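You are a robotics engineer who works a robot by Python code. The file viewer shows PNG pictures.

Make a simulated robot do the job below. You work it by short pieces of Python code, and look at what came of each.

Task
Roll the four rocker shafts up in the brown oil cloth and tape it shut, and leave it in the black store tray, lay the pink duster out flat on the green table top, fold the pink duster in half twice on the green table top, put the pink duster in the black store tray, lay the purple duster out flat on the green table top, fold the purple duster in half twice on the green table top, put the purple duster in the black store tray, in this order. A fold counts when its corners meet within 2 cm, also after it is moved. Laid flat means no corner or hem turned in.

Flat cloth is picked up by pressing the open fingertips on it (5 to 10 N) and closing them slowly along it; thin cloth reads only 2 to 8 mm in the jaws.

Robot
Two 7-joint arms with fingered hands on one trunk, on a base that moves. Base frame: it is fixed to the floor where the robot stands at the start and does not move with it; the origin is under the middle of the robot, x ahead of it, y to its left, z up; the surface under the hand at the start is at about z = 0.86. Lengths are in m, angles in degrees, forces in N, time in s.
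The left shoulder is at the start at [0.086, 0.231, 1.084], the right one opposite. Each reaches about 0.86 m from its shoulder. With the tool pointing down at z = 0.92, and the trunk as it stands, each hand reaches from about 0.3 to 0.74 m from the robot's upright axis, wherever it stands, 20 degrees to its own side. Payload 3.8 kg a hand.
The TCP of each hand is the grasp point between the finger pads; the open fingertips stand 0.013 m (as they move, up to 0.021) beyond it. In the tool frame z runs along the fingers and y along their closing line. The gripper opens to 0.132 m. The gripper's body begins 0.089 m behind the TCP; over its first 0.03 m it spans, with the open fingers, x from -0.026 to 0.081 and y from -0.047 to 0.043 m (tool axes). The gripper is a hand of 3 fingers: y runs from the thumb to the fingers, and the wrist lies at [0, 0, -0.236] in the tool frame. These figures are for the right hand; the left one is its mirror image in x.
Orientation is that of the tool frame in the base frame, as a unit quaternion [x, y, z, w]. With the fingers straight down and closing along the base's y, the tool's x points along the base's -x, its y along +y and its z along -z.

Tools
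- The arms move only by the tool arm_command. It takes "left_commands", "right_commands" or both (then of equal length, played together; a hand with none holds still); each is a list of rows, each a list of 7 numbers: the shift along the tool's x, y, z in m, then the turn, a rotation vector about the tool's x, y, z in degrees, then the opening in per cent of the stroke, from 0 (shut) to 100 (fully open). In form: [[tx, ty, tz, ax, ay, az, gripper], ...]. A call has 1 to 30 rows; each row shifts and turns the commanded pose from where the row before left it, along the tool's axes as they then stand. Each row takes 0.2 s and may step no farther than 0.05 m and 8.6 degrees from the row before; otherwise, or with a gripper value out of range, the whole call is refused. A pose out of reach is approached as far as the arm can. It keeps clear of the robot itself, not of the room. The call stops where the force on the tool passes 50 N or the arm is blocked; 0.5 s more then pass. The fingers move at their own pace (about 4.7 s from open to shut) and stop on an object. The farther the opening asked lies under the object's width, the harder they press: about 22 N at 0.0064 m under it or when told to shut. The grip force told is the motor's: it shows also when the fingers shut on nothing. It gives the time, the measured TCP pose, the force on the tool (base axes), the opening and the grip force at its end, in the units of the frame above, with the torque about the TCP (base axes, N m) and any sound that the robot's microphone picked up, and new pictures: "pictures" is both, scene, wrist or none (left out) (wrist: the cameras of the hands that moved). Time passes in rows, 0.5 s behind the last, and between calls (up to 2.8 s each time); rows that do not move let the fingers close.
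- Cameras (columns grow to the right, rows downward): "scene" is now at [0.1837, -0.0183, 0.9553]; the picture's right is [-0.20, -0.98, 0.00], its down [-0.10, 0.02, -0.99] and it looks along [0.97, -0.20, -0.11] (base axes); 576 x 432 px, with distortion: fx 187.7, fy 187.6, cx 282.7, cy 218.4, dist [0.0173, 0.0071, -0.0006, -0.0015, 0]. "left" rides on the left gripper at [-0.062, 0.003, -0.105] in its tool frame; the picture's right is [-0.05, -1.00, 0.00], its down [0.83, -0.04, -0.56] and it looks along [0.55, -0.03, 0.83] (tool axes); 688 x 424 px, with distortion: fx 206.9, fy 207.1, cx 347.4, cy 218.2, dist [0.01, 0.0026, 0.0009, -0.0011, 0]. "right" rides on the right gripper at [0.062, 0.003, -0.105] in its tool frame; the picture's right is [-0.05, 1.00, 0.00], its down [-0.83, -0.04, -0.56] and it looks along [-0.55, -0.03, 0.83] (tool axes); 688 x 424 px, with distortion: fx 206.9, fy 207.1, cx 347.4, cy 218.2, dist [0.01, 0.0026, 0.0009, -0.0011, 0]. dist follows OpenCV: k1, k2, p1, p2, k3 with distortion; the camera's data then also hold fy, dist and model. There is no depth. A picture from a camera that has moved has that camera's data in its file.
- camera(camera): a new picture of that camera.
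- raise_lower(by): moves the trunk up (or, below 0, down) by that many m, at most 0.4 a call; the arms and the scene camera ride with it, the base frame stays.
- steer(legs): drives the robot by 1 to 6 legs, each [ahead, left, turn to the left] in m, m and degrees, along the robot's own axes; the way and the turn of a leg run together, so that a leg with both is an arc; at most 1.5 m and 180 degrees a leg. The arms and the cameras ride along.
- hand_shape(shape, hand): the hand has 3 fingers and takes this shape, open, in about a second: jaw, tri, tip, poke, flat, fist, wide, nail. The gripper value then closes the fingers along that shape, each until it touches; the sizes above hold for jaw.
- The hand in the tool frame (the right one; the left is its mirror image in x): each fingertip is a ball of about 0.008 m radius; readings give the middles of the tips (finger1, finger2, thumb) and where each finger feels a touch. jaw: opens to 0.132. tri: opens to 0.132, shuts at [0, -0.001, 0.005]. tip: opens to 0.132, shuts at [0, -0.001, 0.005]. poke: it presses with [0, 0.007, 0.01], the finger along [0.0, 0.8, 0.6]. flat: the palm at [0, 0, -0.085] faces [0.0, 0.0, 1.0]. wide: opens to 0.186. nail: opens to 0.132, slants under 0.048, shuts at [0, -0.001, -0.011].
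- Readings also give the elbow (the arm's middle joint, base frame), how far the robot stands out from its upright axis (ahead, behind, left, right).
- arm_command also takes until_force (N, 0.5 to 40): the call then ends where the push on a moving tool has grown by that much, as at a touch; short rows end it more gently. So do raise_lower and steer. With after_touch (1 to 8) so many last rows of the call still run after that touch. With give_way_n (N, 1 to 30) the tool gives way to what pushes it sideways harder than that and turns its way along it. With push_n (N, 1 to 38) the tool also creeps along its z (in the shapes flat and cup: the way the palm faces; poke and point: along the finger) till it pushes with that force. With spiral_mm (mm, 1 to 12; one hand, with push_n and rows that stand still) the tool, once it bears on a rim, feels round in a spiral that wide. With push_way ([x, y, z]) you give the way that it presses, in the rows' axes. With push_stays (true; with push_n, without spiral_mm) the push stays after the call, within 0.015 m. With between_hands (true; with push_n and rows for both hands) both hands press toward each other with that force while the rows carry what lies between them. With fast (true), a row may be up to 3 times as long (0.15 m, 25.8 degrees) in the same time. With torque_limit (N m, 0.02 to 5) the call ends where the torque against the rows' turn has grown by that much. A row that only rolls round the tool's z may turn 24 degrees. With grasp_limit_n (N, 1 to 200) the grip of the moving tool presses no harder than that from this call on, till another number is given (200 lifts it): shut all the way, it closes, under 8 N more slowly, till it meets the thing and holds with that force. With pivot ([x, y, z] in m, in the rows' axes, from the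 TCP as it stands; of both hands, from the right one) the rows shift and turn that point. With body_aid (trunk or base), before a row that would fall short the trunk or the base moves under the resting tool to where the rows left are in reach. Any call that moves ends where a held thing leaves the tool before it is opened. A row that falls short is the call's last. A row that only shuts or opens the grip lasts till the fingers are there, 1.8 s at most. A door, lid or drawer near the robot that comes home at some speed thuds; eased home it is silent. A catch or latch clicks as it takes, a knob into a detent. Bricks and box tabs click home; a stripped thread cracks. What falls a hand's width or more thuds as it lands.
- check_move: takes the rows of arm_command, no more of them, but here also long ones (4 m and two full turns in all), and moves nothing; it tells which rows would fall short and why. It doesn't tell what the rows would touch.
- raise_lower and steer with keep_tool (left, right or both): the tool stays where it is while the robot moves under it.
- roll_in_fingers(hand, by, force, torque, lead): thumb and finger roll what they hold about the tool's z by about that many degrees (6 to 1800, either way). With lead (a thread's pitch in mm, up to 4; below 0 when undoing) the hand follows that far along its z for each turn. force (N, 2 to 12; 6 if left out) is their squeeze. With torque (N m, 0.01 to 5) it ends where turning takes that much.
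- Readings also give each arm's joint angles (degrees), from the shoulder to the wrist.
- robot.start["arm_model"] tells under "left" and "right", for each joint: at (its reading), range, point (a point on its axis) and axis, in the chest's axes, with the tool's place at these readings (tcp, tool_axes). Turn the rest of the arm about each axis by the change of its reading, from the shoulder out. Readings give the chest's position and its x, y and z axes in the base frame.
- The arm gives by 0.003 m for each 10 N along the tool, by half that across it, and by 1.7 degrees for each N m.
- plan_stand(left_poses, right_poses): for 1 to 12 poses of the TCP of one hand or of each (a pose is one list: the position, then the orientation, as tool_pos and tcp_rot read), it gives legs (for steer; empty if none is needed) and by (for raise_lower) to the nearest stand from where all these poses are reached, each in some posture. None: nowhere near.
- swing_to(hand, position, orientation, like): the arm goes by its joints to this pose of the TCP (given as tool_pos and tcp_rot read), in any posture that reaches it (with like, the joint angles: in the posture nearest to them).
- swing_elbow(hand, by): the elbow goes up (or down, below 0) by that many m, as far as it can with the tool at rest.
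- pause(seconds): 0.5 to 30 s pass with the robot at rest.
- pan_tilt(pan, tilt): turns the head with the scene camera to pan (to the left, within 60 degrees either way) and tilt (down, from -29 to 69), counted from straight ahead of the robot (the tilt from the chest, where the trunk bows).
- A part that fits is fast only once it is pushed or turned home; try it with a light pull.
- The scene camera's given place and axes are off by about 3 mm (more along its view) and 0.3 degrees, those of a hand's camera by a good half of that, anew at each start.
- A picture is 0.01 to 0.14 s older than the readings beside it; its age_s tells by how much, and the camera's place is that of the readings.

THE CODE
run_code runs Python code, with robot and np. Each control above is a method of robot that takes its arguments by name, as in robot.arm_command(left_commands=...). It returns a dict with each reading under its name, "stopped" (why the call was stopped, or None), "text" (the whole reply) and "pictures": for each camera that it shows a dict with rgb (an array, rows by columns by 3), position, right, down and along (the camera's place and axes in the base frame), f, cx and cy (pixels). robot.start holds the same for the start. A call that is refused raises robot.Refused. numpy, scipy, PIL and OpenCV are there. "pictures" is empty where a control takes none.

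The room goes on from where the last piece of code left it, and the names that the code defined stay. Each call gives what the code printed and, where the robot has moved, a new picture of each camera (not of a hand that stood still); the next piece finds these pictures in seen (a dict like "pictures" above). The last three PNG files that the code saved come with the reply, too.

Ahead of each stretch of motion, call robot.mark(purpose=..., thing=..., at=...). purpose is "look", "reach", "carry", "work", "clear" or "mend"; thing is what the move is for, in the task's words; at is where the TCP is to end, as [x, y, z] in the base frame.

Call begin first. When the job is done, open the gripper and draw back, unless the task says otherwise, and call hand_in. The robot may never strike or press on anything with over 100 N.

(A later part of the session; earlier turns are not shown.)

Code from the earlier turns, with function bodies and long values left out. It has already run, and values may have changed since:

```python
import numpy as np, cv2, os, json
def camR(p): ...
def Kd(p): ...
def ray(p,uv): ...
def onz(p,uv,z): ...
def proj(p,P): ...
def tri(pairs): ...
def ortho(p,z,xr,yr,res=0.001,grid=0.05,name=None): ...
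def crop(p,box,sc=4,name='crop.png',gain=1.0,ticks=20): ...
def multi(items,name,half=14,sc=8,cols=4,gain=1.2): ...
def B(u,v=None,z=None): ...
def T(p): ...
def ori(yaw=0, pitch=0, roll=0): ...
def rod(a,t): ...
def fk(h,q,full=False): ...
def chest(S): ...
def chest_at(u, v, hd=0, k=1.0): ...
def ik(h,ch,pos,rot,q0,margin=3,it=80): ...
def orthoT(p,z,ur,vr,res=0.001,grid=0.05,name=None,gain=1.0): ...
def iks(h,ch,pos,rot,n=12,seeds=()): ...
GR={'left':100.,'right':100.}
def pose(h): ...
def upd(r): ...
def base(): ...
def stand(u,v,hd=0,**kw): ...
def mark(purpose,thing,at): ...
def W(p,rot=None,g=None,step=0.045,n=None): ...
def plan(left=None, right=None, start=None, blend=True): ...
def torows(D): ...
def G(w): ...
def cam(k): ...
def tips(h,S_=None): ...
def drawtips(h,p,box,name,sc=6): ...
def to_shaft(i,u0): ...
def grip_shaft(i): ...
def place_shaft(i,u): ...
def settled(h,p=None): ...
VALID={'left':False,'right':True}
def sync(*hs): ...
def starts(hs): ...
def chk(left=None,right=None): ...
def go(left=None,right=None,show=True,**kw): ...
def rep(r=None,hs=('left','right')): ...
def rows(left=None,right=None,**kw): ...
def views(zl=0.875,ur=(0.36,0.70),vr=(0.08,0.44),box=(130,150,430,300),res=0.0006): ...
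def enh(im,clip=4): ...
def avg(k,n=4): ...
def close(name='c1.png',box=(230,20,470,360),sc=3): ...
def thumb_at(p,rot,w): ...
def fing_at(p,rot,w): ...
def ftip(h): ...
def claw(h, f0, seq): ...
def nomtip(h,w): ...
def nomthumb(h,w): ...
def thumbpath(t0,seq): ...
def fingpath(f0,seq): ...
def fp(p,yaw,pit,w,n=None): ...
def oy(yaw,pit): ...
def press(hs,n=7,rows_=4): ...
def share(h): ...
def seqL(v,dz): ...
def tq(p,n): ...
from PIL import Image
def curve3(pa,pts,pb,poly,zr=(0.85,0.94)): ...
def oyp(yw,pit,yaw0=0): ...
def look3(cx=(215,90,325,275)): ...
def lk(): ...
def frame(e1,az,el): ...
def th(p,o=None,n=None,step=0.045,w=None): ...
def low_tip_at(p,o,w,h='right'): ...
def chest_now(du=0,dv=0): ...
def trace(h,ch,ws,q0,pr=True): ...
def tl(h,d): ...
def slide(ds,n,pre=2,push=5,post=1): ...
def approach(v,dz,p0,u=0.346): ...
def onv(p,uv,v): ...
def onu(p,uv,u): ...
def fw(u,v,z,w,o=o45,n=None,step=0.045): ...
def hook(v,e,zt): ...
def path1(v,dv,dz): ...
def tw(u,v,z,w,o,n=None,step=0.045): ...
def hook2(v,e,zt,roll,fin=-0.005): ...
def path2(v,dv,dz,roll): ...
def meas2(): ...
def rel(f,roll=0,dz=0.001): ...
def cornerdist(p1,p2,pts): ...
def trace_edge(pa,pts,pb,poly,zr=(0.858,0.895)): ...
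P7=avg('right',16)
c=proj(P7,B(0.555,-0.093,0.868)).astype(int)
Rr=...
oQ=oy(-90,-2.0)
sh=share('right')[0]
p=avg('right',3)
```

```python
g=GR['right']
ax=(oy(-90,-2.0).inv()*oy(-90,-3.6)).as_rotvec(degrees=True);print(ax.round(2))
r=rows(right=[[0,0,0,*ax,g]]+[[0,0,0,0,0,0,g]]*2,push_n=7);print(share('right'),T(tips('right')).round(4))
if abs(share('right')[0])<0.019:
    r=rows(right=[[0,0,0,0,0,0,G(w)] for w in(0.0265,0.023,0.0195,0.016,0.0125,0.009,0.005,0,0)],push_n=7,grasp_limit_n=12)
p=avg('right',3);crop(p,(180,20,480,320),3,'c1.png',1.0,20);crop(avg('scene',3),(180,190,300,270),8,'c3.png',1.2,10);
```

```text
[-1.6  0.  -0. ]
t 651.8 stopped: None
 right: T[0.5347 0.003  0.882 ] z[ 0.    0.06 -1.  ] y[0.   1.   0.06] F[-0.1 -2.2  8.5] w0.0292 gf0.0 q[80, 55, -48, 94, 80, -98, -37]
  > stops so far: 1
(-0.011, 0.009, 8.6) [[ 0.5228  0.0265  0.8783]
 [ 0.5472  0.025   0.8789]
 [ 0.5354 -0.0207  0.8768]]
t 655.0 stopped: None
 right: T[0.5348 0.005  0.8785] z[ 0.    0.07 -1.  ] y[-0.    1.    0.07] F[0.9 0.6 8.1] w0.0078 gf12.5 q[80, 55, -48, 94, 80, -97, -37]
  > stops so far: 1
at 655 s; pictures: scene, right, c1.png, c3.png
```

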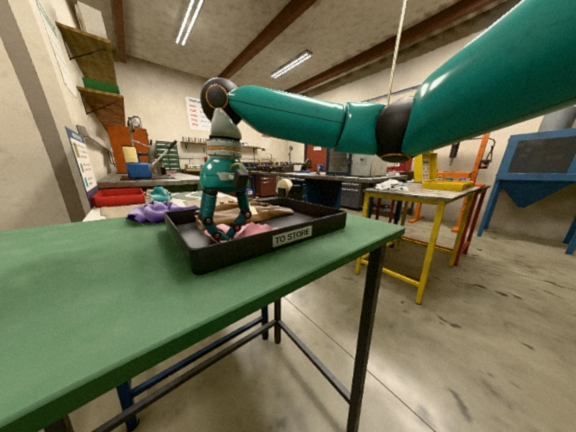

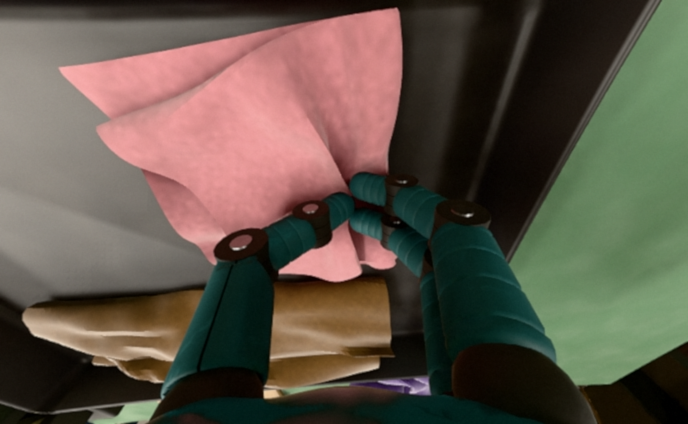

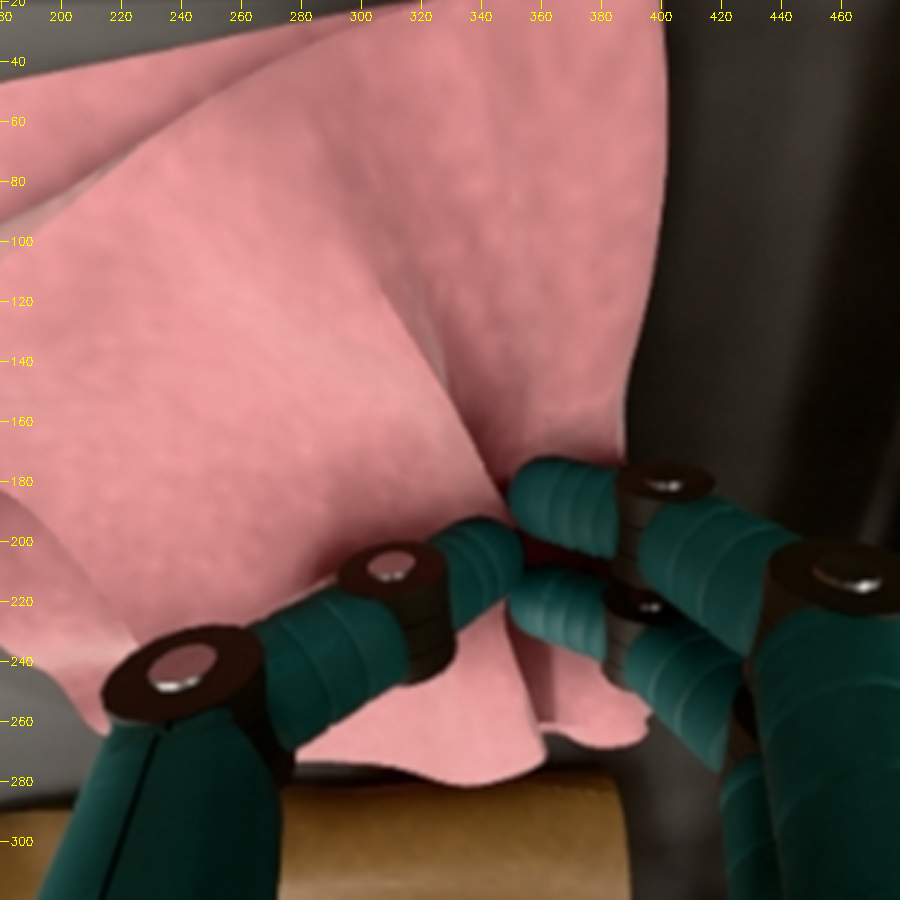

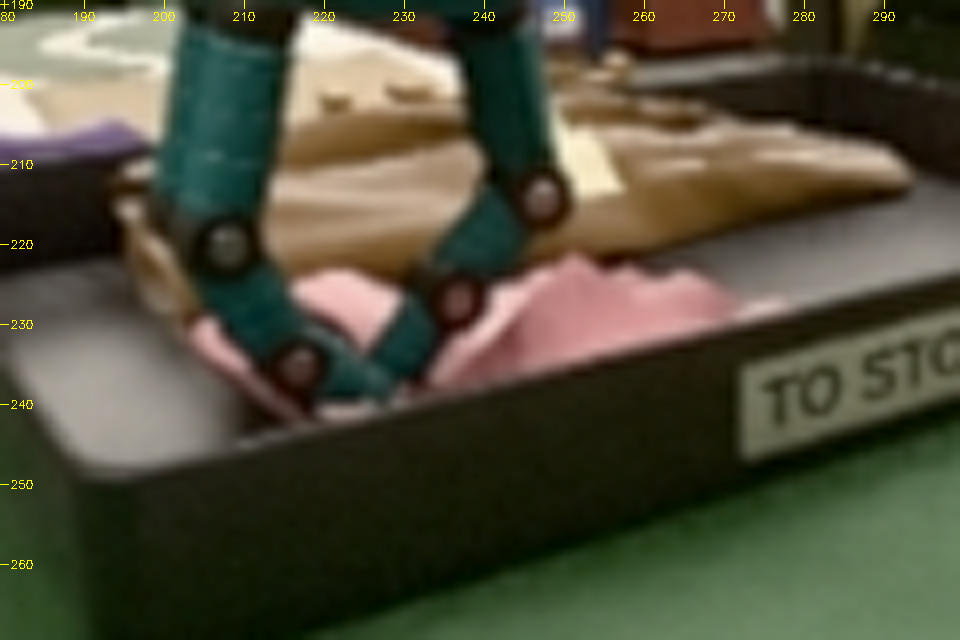

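```python
sync('right')
mark('mend','pink duster',(0.535,0.0,0.925))
r=go(None,[W((0.535,0.003,0.895),None,0,n=3),W((0.535,-0.003,0.925),None,0,n=3)],grasp_limit_n=22)
p=avg('right',3);crop(p,(100,0,480,320),3,'c1.png',1.0,20);crop(avg('scene',3),(180,180,300,270),8,'c3.png',1.2,10);
```

```text
t 656.8 stopped: None
 right: T[ 0.5347 -0.0036  0.9213] z[-0.    0.06 -1.  ] y[-0.    1.    0.06] F[-0.  -0.5 -0.3] w0.0044 gf21.9 q[83, 57, -46, 94, 84, -102, -37]
  > stops so far: 1
at 657 s; pictures: scene, right, c1.png, c3.png
```

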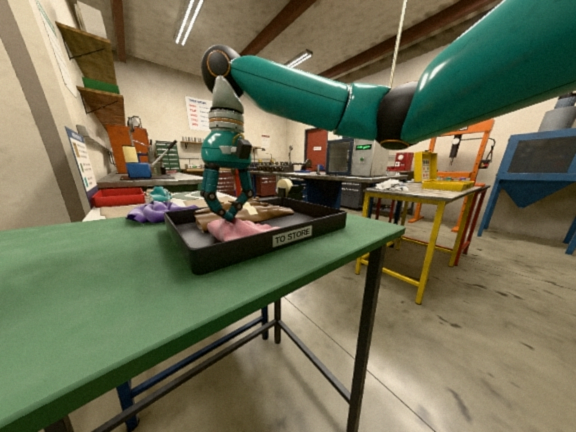

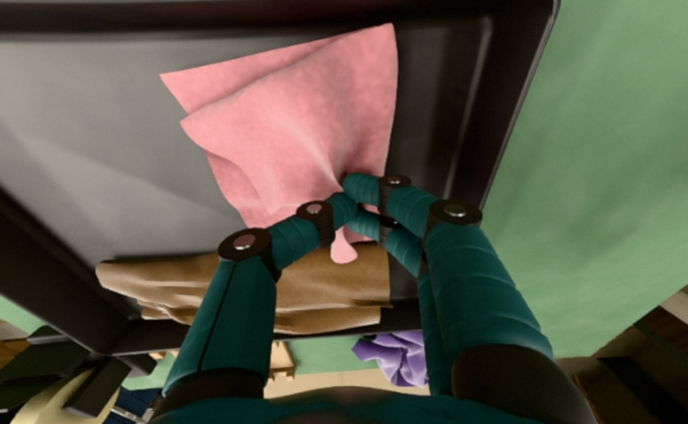

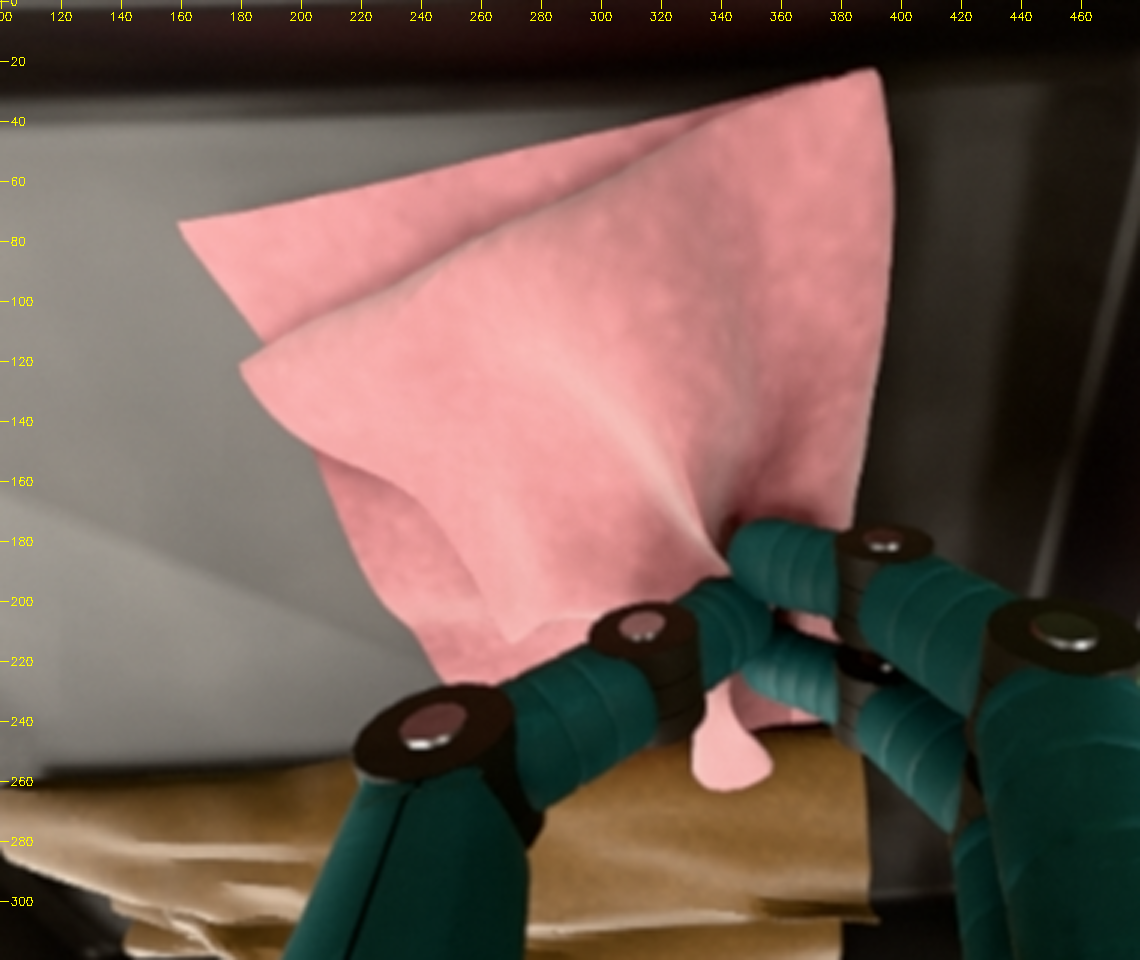

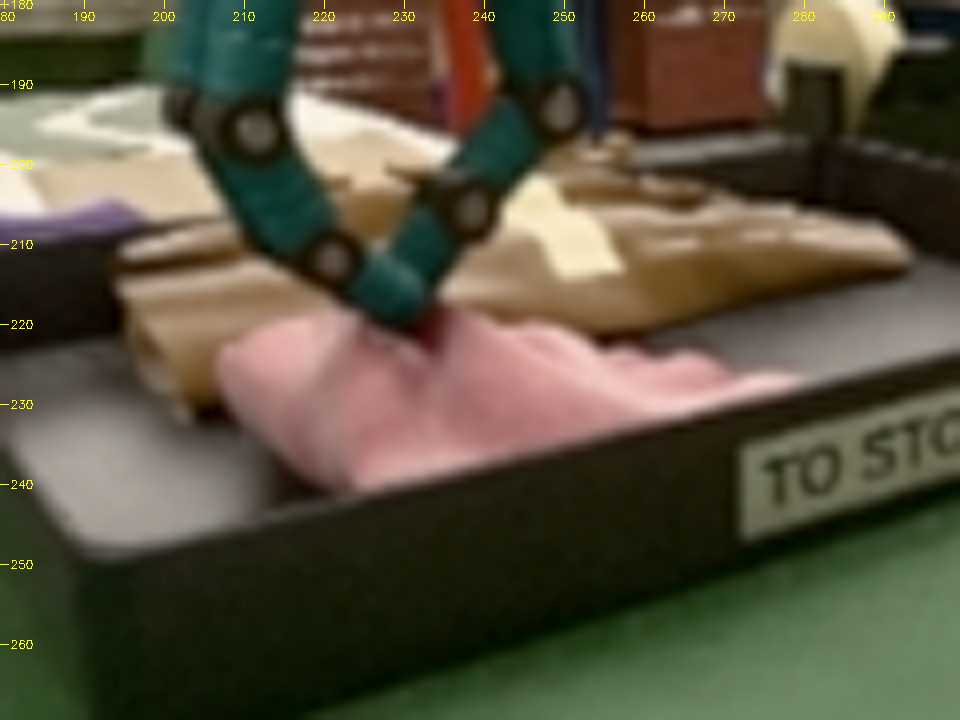

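```python
mark('mend','pink duster',(0.38,0.23,1.21))
oQ=oy(-90,0)
Rr=[W((0.53,-0.01,1.05),oQ,0,step=0.03),W((0.52,0.0,1.19),oQ,0,step=0.035),W((0.503,0.158,1.21),oQ,0,step=0.035)]
if chk(None,Rr):
    r=go(None,Rr)
    if not r['stopped']:
        r=stand(-0.115,0.264);VALID['left']=VALID['right']=False
        r=upd(robot.pan_tilt(pan=0,tilt=12));rep(r)
A={k:avg(k,2) for k in('scene','left','right')}
crop(A['scene'],(230,50,380,290),4,'c3.png',1.4,10);
```

```text
15 ['every row is in reach']
t 660.6 stopped: None
 right: T[0.5048 0.1583 1.2046] z[-0.01 -0.   -1.  ] y[-0.  1. -0.] F[ 0.4 -0.9 -0.2] w0.0044 gf22.2 q[142, 40, -82, 63, 121, -108, -32]
  > stops so far: 1
base (array([-0.12  ,  0.2592]), np.float64(0.6))
t 665.2 stopped: None
 left: T[0.4598 0.3987 0.9349] z[-0. -0. -1.] y[-1. -0.  0.] F[ 0.2 -0.3  0.1] w0.0462 gf0.1 q[104, 48, -71, 76, -88, 93, 51]
 right: T[0.3814 0.2318 1.2053] z[-0.01 -0.   -1.  ] y[-0.  1. -0.] F[ 0.5 -0.5 -0.2] w0.0044 gf21.8 q[142, 40, -82, 63, 121, -108, -32]
  > stops so far: 1
at 668 s; pictures: scene, right, left, c3.png
```

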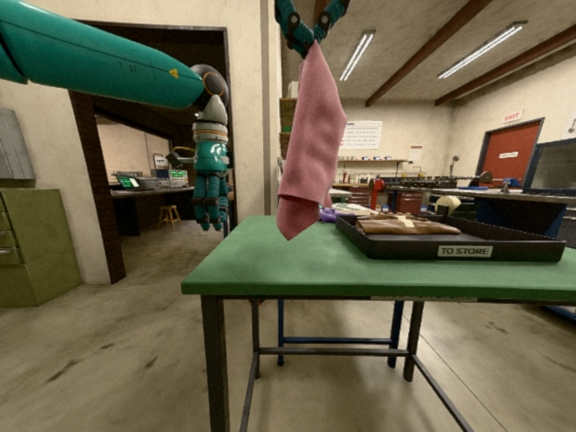

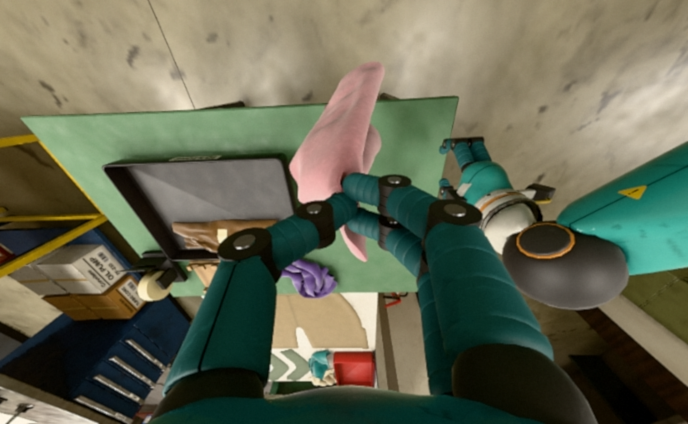

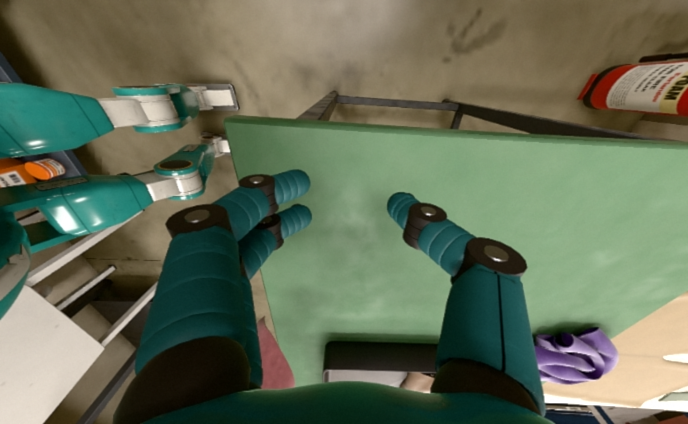

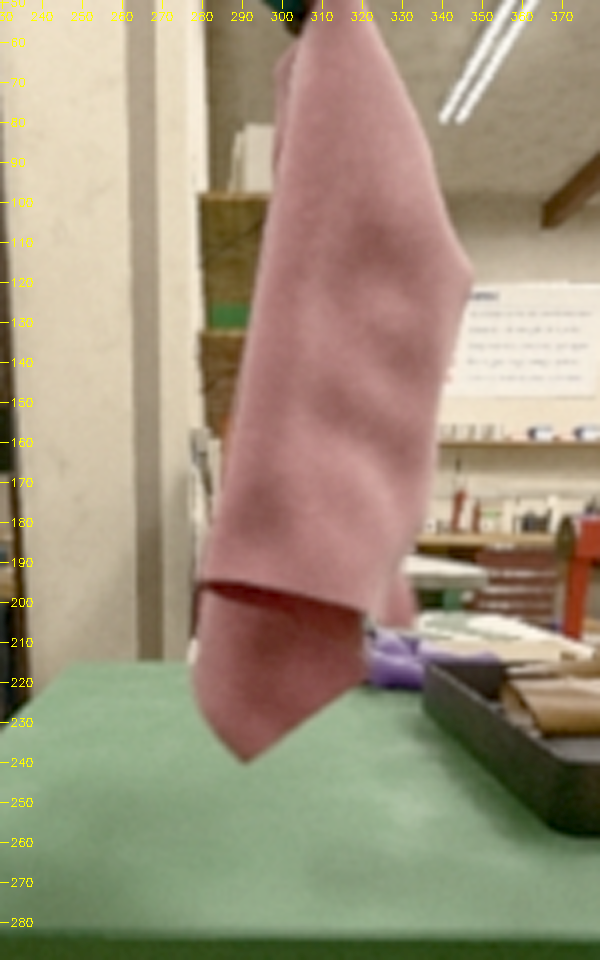

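```python
crop(A['left'],(230,290,330,400),8,'c1.png',1.8,10)
crop(A['right'],(270,40,420,280),4,'c2.png',1.2,10)
for u in(0.33,0.35,0.37,0.39,0.41):
    X=onu(A['scene'],(290.5,240),u);print(X.round(3),proj(A['left'],B(X)).round(0),proj(A['right'],B(X)).round(0))
print(T(A['scene']['position']))
```

```text
[0.33  0.255 0.938] [198. 334.] [363.  87.]
[0.35  0.255 0.931] [224. 327.] [362. 102.]
[0.37  0.254 0.924] [248. 321.] [362. 115.]
[0.39  0.253 0.918] [271. 316.] [361. 128.]
[0.41  0.253 0.911] [292. 311.] [361. 139.]
[0.07799519 0.26444744 1.0222    ]
at 668 s; pictures: c1.png, c2.png
```

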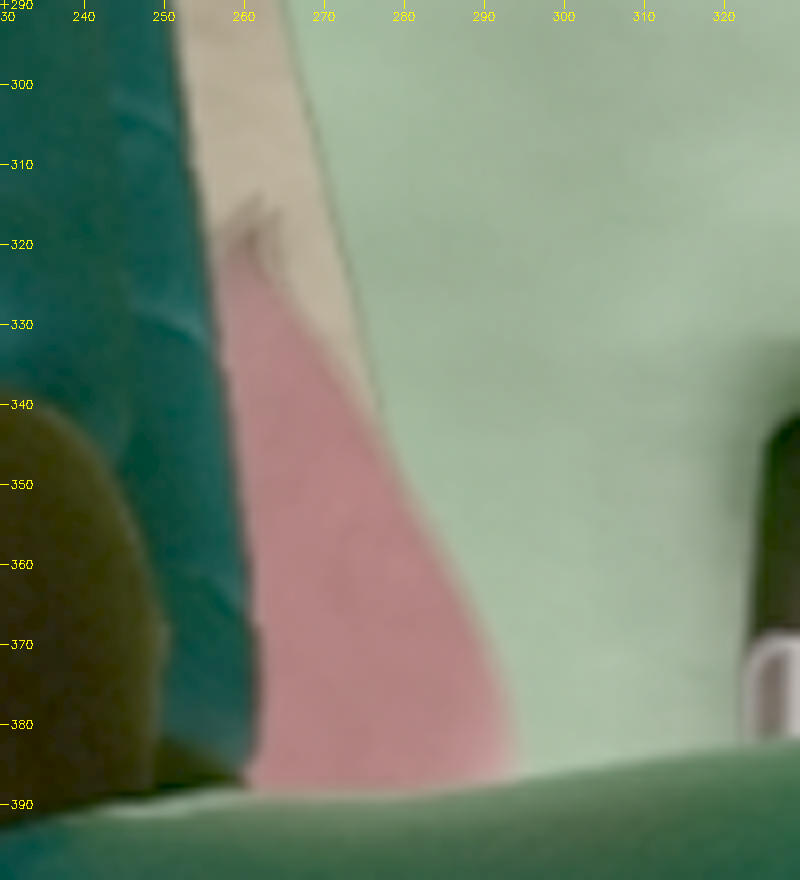

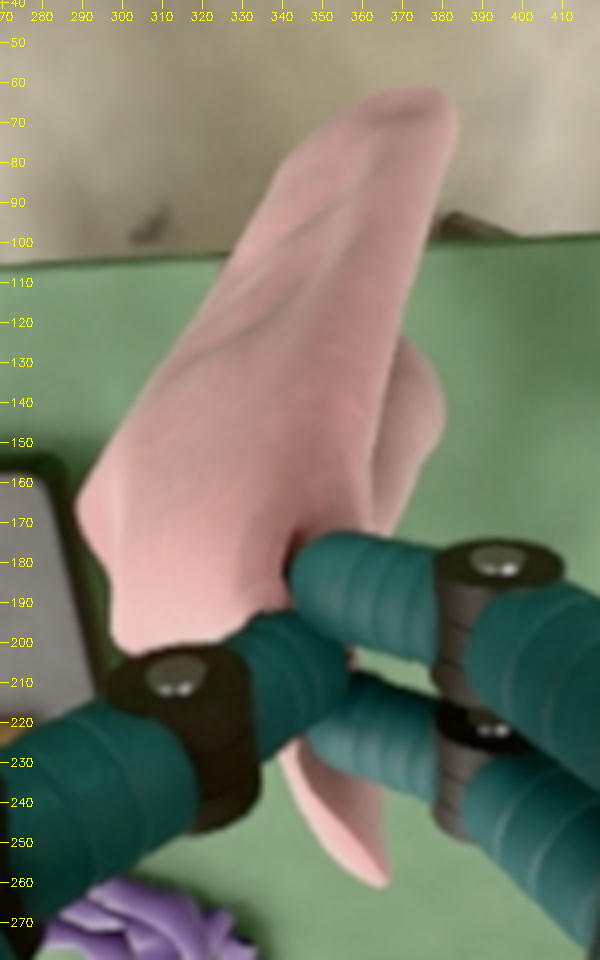

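```python
sync()
mark('mend','pink duster',(0.46,0.265,1.025))
Rr=[W((0.322,0.262,1.185),oQ,0,n=3),W((0.320,0.265,1.105),oQ,0,n=4),W((0.372,0.265,1.108),oQ,0,n=3),W((0.46,0.265,1.028),ori(0,8),0,n=6)]
L=[W((0.44,0.41,0.935),None,G(0.06),n=3),W((0.36,0.42,0.925),ori(90,15),None,n=4),W((0.345,0.41,0.91),ori(90,30),None,n=3),W(None,None,None,n=6)]
if chk(L,Rr): r=go(L,Rr)
A={k:avg(k,2) for k in('scene','left','right')}
crop(A['scene'],(200,130,360,320),5,'c3.png',1.4,10);crop(A['left'],(240,180,460,400),4,'c1.png',1.4,10);
```

```text
16 ['every row is in reach']
t 672.2 stopped: None
 left: T[0.3448 0.4096 0.9099] z[ 0.5   0.   -0.87] y[-0.87 -0.   -0.5 ] F[ 0.  -0.8 -0.3] w0.0596 gf0.1 q[94, 65, -73, 134, -123, 86, 92]
 right: T[0.4599 0.2648 1.0279] z[ 0.14 -0.   -0.99] y[0. 1. 0.] F[ 0.3 -0.7 -0.1] w0.0044 gf22.0 q[128, 35, -90, 69, 106, -84, -30]
  > stops so far: 1
at 673 s; pictures: scene, right, left, c3.png, c1.png
```

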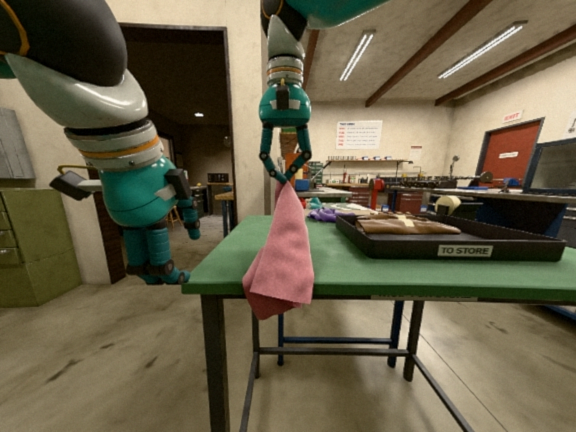

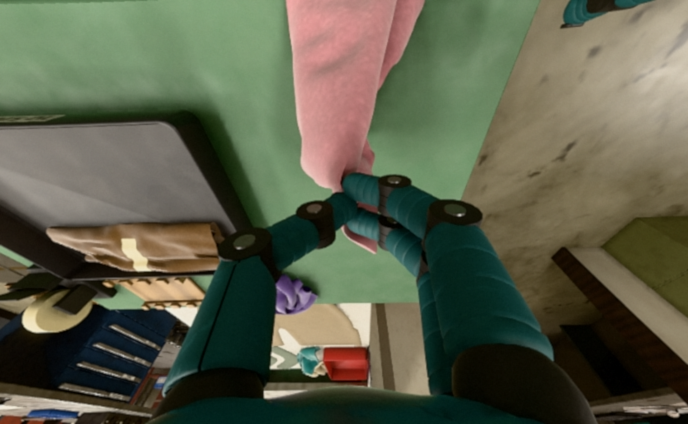

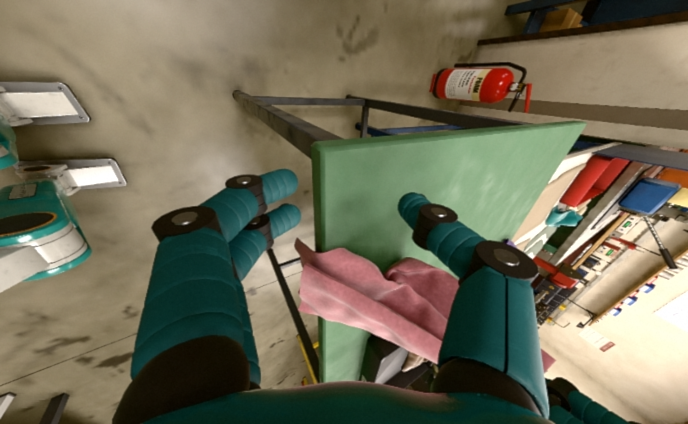

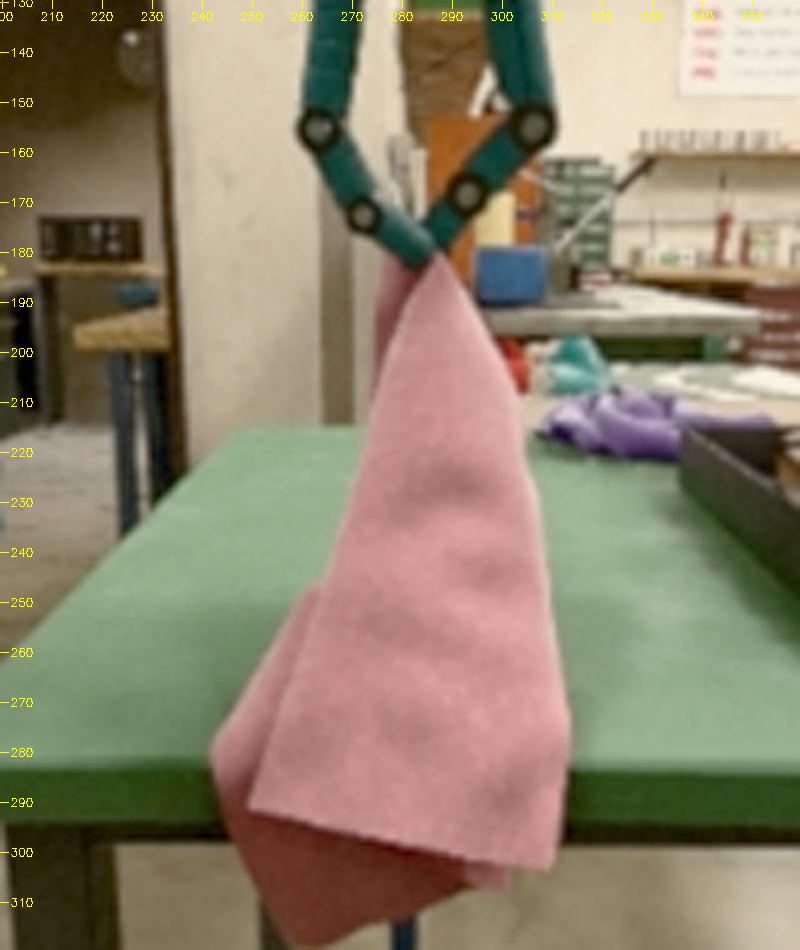

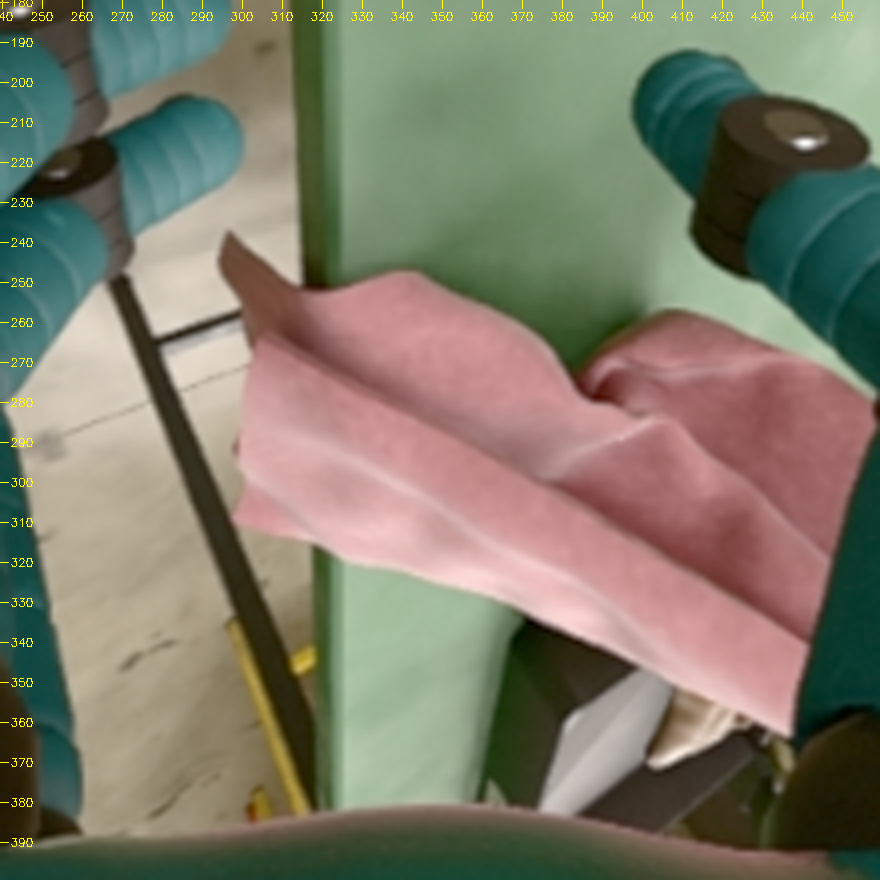

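```python
for n,a,b in(('D',(297,238),(261,320)),('A',(298,310),(310,303)),('fL',(305,263),(249,291)),('fR',(298,292),(300,307))):
    X,e_=tri([(A['left'],a),(A['scene'],b)]);print(n,T(X).round(4),e_)
crop(A['scene'],(230,260,330,335),12,'c3.png',1.5,10);
```

```text
D [0.3455 0.3019 0.7945] [0.0, 0.0]
A [0.3253 0.2259 0.8404] [0.0003, 0.0003]
fL [0.3347 0.3175 0.8542] [0.0002, 0.0002]
fR [0.332  0.2405 0.8272] [0.0015, 0.0015]
at 673 s; pictures: c3.png
```

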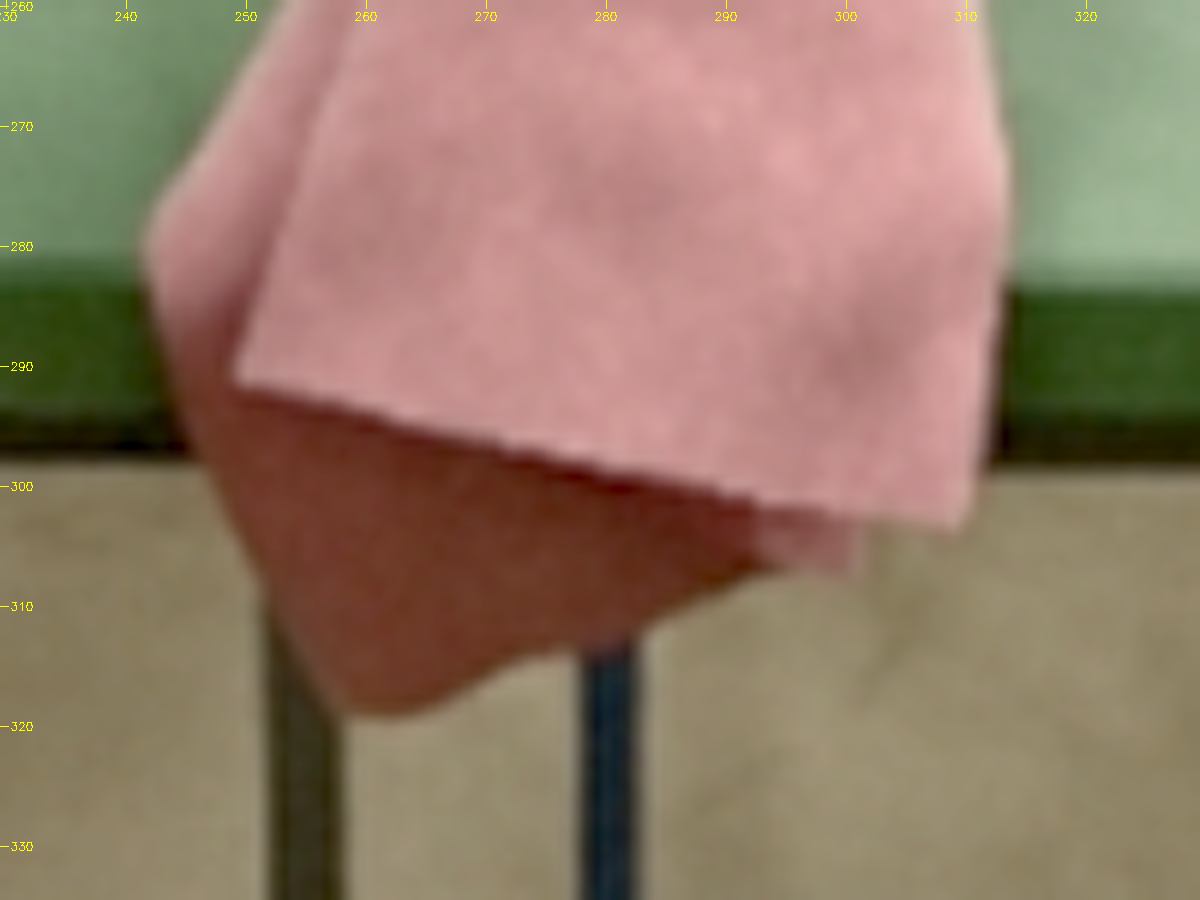

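```python
mark('mend','pink duster',(0.525,0.265,1.0))
Rr=[W((0.525,0.265,1.005),ori(0,22),0,n=5)]
L=[W((0.345,0.375,0.905),ori(90,32),None,n=5)]
if chk(L,Rr): r=go(L,Rr)
A={k:avg(k,2) for k in('scene','left','right')}
crop(A['scene'],(220,240,330,320),10,'c3.png',1.4,10);crop(A['left'],(260,170,420,340),6,'c1.png',1.4,10);
```

```text
5 ['every row is in reach']
t 673.9 stopped: None
 left: T[0.3452 0.3746 0.9048] z[ 0.53  0.01 -0.85] y[-0.85 -0.   -0.53] F[ 0.1 -0.4 -0.4] w0.0596 gf0.1 q[96, 58, -75, 133, -126, 90, 98]
 right: T[0.5257 0.2645 1.0049] z[ 0.37  0.   -0.93] y[-0.  1.  0.] F[ 0.3 -1.1 -0.3] w0.0033 gf22.2 q[126, 34, -93, 69, 93, -73, -28]
  > stops so far: 1
at 675 s; pictures: scene, right, left, c3.png, c1.png
```

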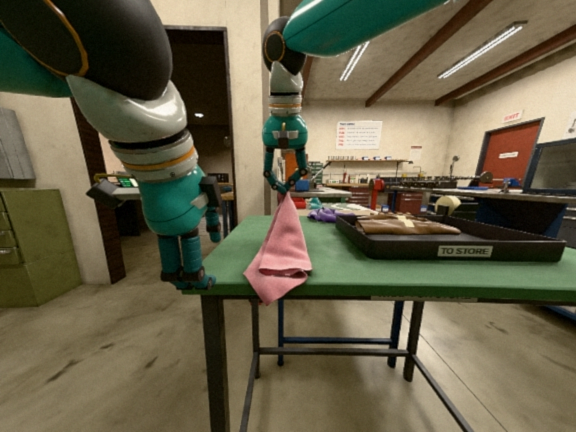

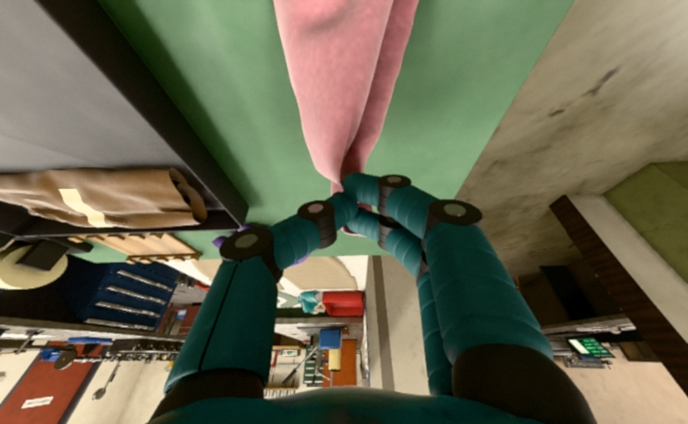

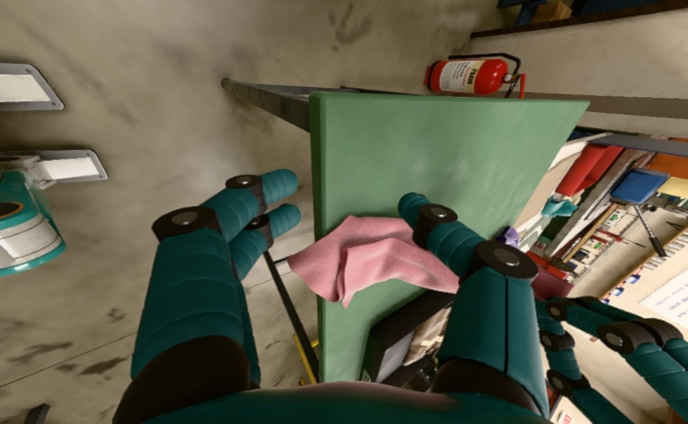

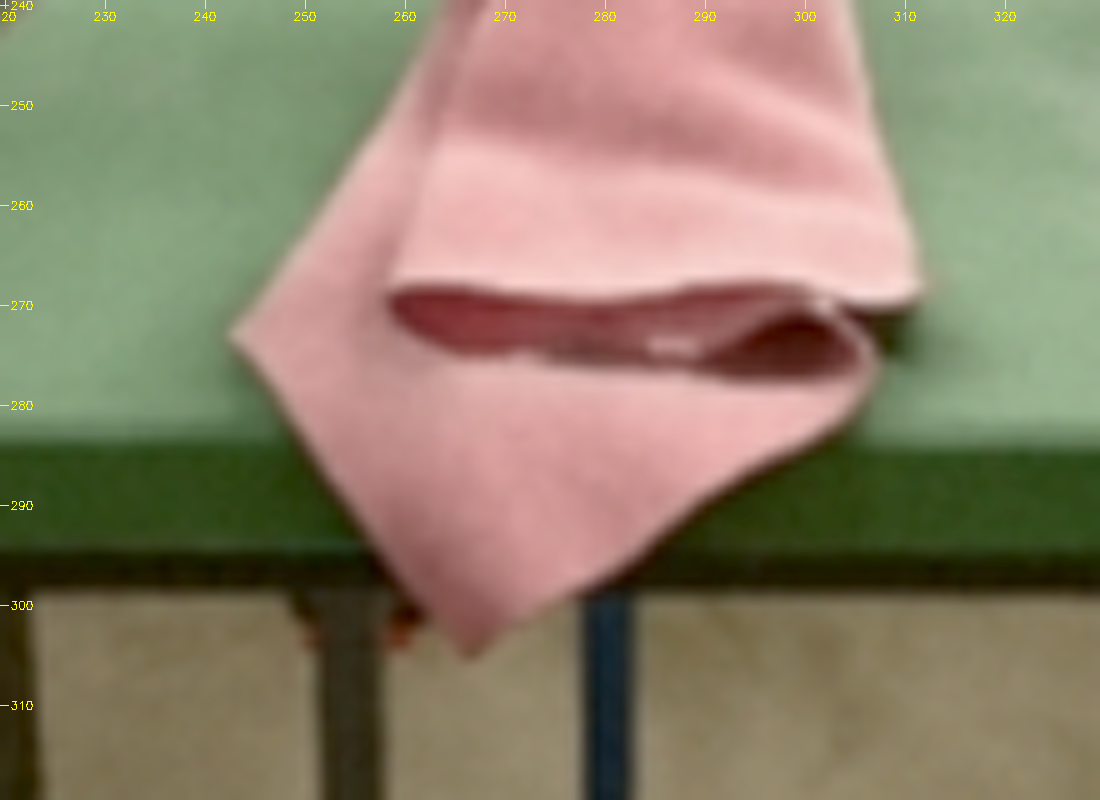

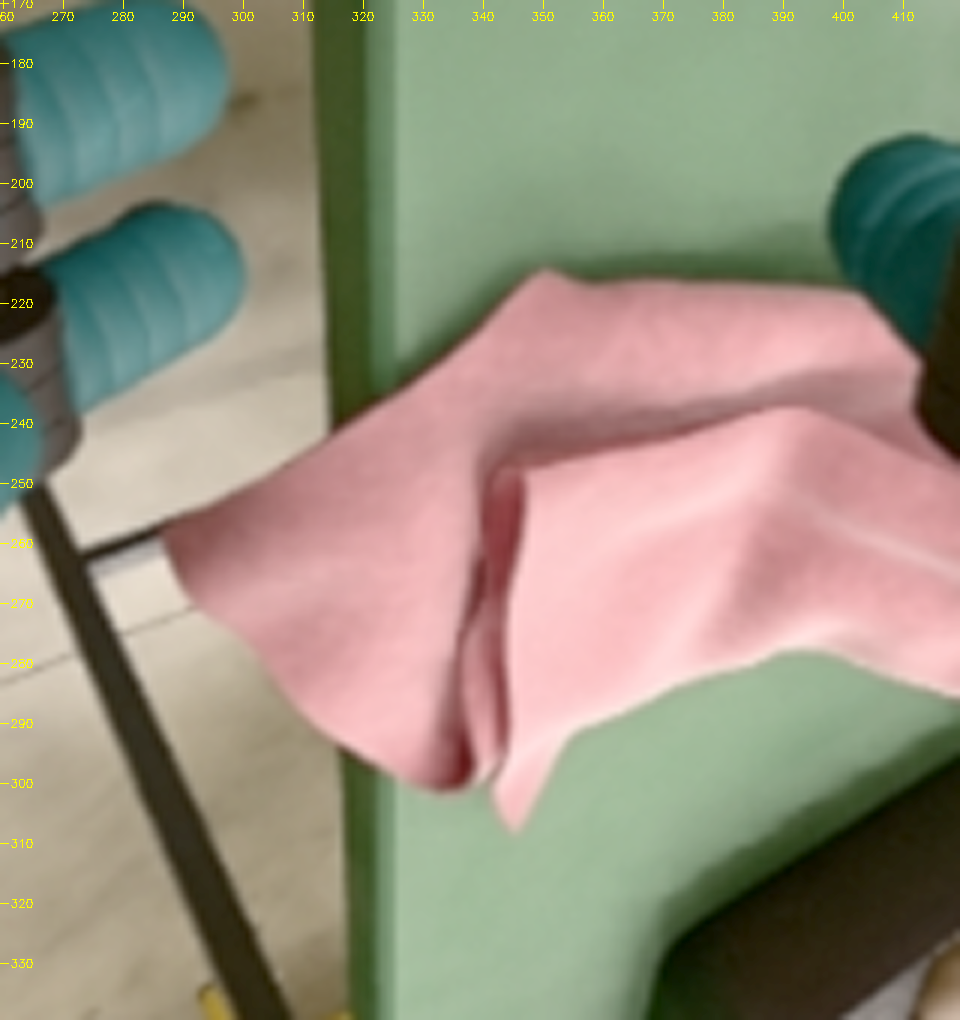

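```python
for n,a,b in(('D',(287,257.5),(266.5,305)),('A',(345,308),(311.5,269)),('fL',(344,247),(258.5,269)),('fR',(334,301),(307,276)),('l',(350,214),(242.5,273))):
    X,e_=tri([(A['left'],a),(A['scene'],b)]);print(n,T(X).round(4),e_)
print('edge L',T(onz(A['left'],(325,210),0.8565)).round(4),onu(A['left'],(313,210),0.3555).round(4))
```

```text
D [0.3219 0.29   0.8406] [0.0001, 0.0001]
A [0.37   0.2179 0.8748] [0.0014, 0.0014]
fL [0.3677 0.3078 0.8728] [0.0014, 0.0014]
fR [0.3605 0.2265 0.8664] [0.0007, 0.0007]
l [0.3774 0.3363 0.862 ] [0.0004, 0.0004]
edge L [0.3554 0.3433 0.8565] [0.3555 0.3289 0.8301]
at 675 s; pictures: none, as the robot has not moved
```

```python
for yw in(32,22,12):
    o=oy(yw,45);d=np.array([np.cos(np.radians(yw)),np.sin(np.radians(yw))]);f=np.array([0.3375,0.2845])
    L=[fw(*(f-0.045*d),0.862,0.07,o,n=6),fw(*(f-0.036*d),0.822,0.08,o,n=3),fw(*f,0.821,0.08,o,n=3),fw(*f,0.845,0.05,o,n=5),fw(*f,0.855,0.02,o,n=5),fw(*f,0.856,0.0,o,n=4),W(None,None,0,n=2)]
    if chk(L): break
else: L=None
print(yw)
if L:
    mark('mend','pink duster',L[-2]['p'])
    r=go(L[:3],grasp_limit_n=200)
    A={k:avg(k,2) for k in('scene','left')}
    crop(A['left'],(260,130,440,300),6,'c1.png',1.4,10);print(T(tips('left')).round(4))
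```

```text
28 ['every row is in reach']
32
t 677.9 stopped: None
 left: T[0.3634 0.3009 0.8578] z[ 0.6   0.37 -0.71] y[-0.6  -0.38 -0.7 ] F[-0.5 -0.3 -0.3] w0.0777 gf0.0 q[115, 24, -102, 108, -120, 98, 144]
  > stops so far: 1
[[0.3312 0.2952 0.8201]
 [0.3434 0.2744 0.8204]
 [0.3952 0.321  0.8896]]
at 678 s; pictures: scene, left, c1.png
```

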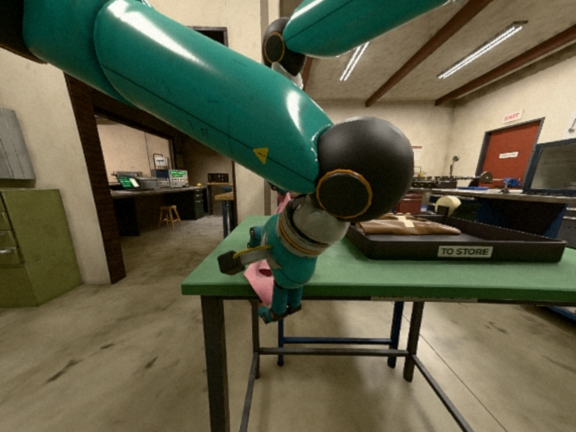

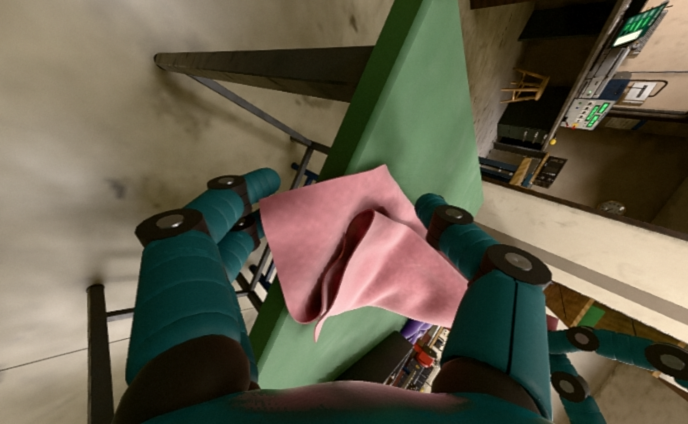

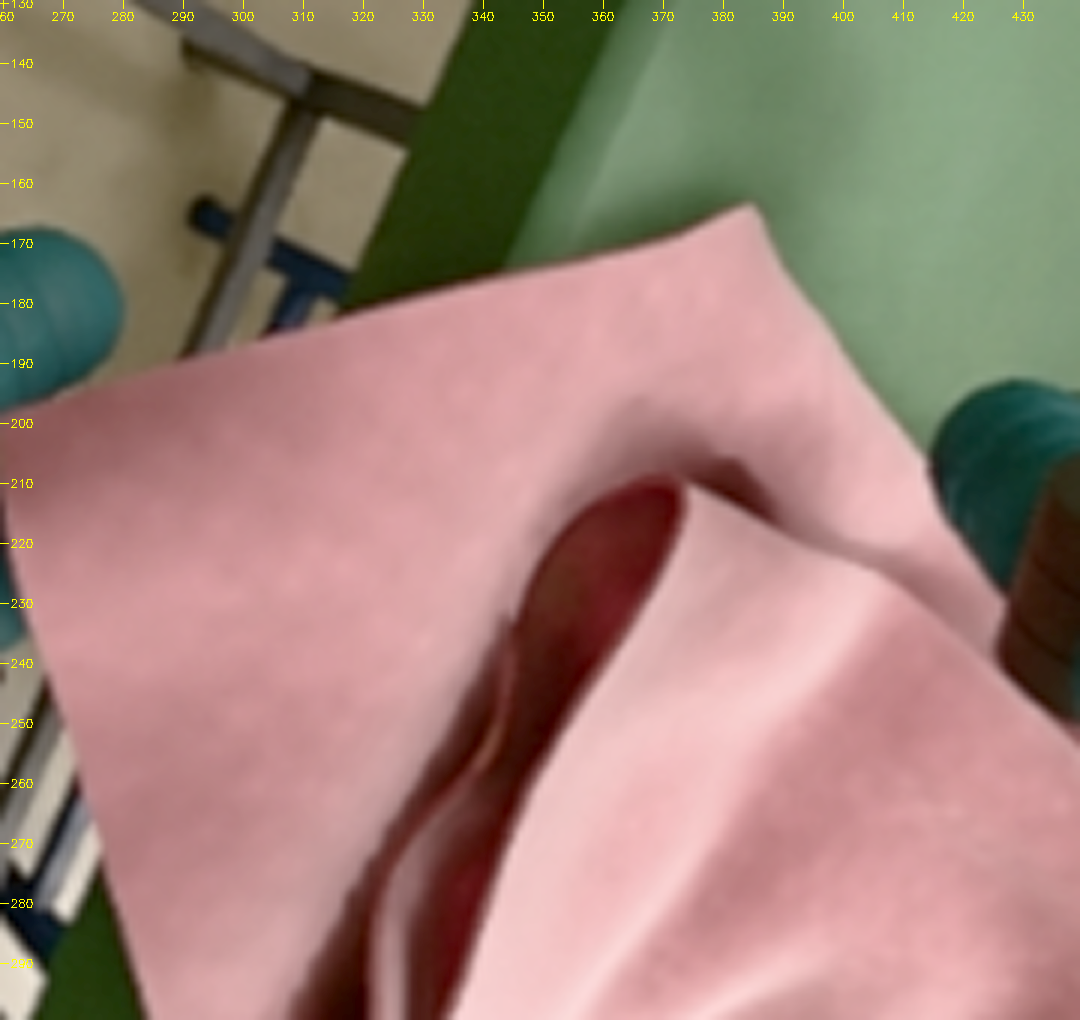

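```python
print(proj(A['left'],B(0.3219,0.29,0.8406)))
r=go(L[3:])
A={k:avg(k,2) for k in('scene','left')}
crop(A['left'],(260,130,440,300),6,'c1.png',1.4,10);print(T(tips('left')).round(4))
```

```text
[261.72207706 196.48780551]
t 682.1 stopped: None
 left: T[0.3394 0.2856 0.8649] z[ 0.6   0.37 -0.71] y[-0.6  -0.37 -0.7 ] F[-2.8  0.  -0.1] w0.0 gf5.2 q[115, 22, -100, 109, -118, 101, 147]
  > left_touch: [-, [0.0159, 0.0061, 0.0161], -]
  > stops so far: 1
[[0.3332 0.2961 0.8556]
 [0.346  0.276  0.8545]
 [0.346  0.2898 0.8653]]
at 682 s; pictures: scene, left, c1.png
```

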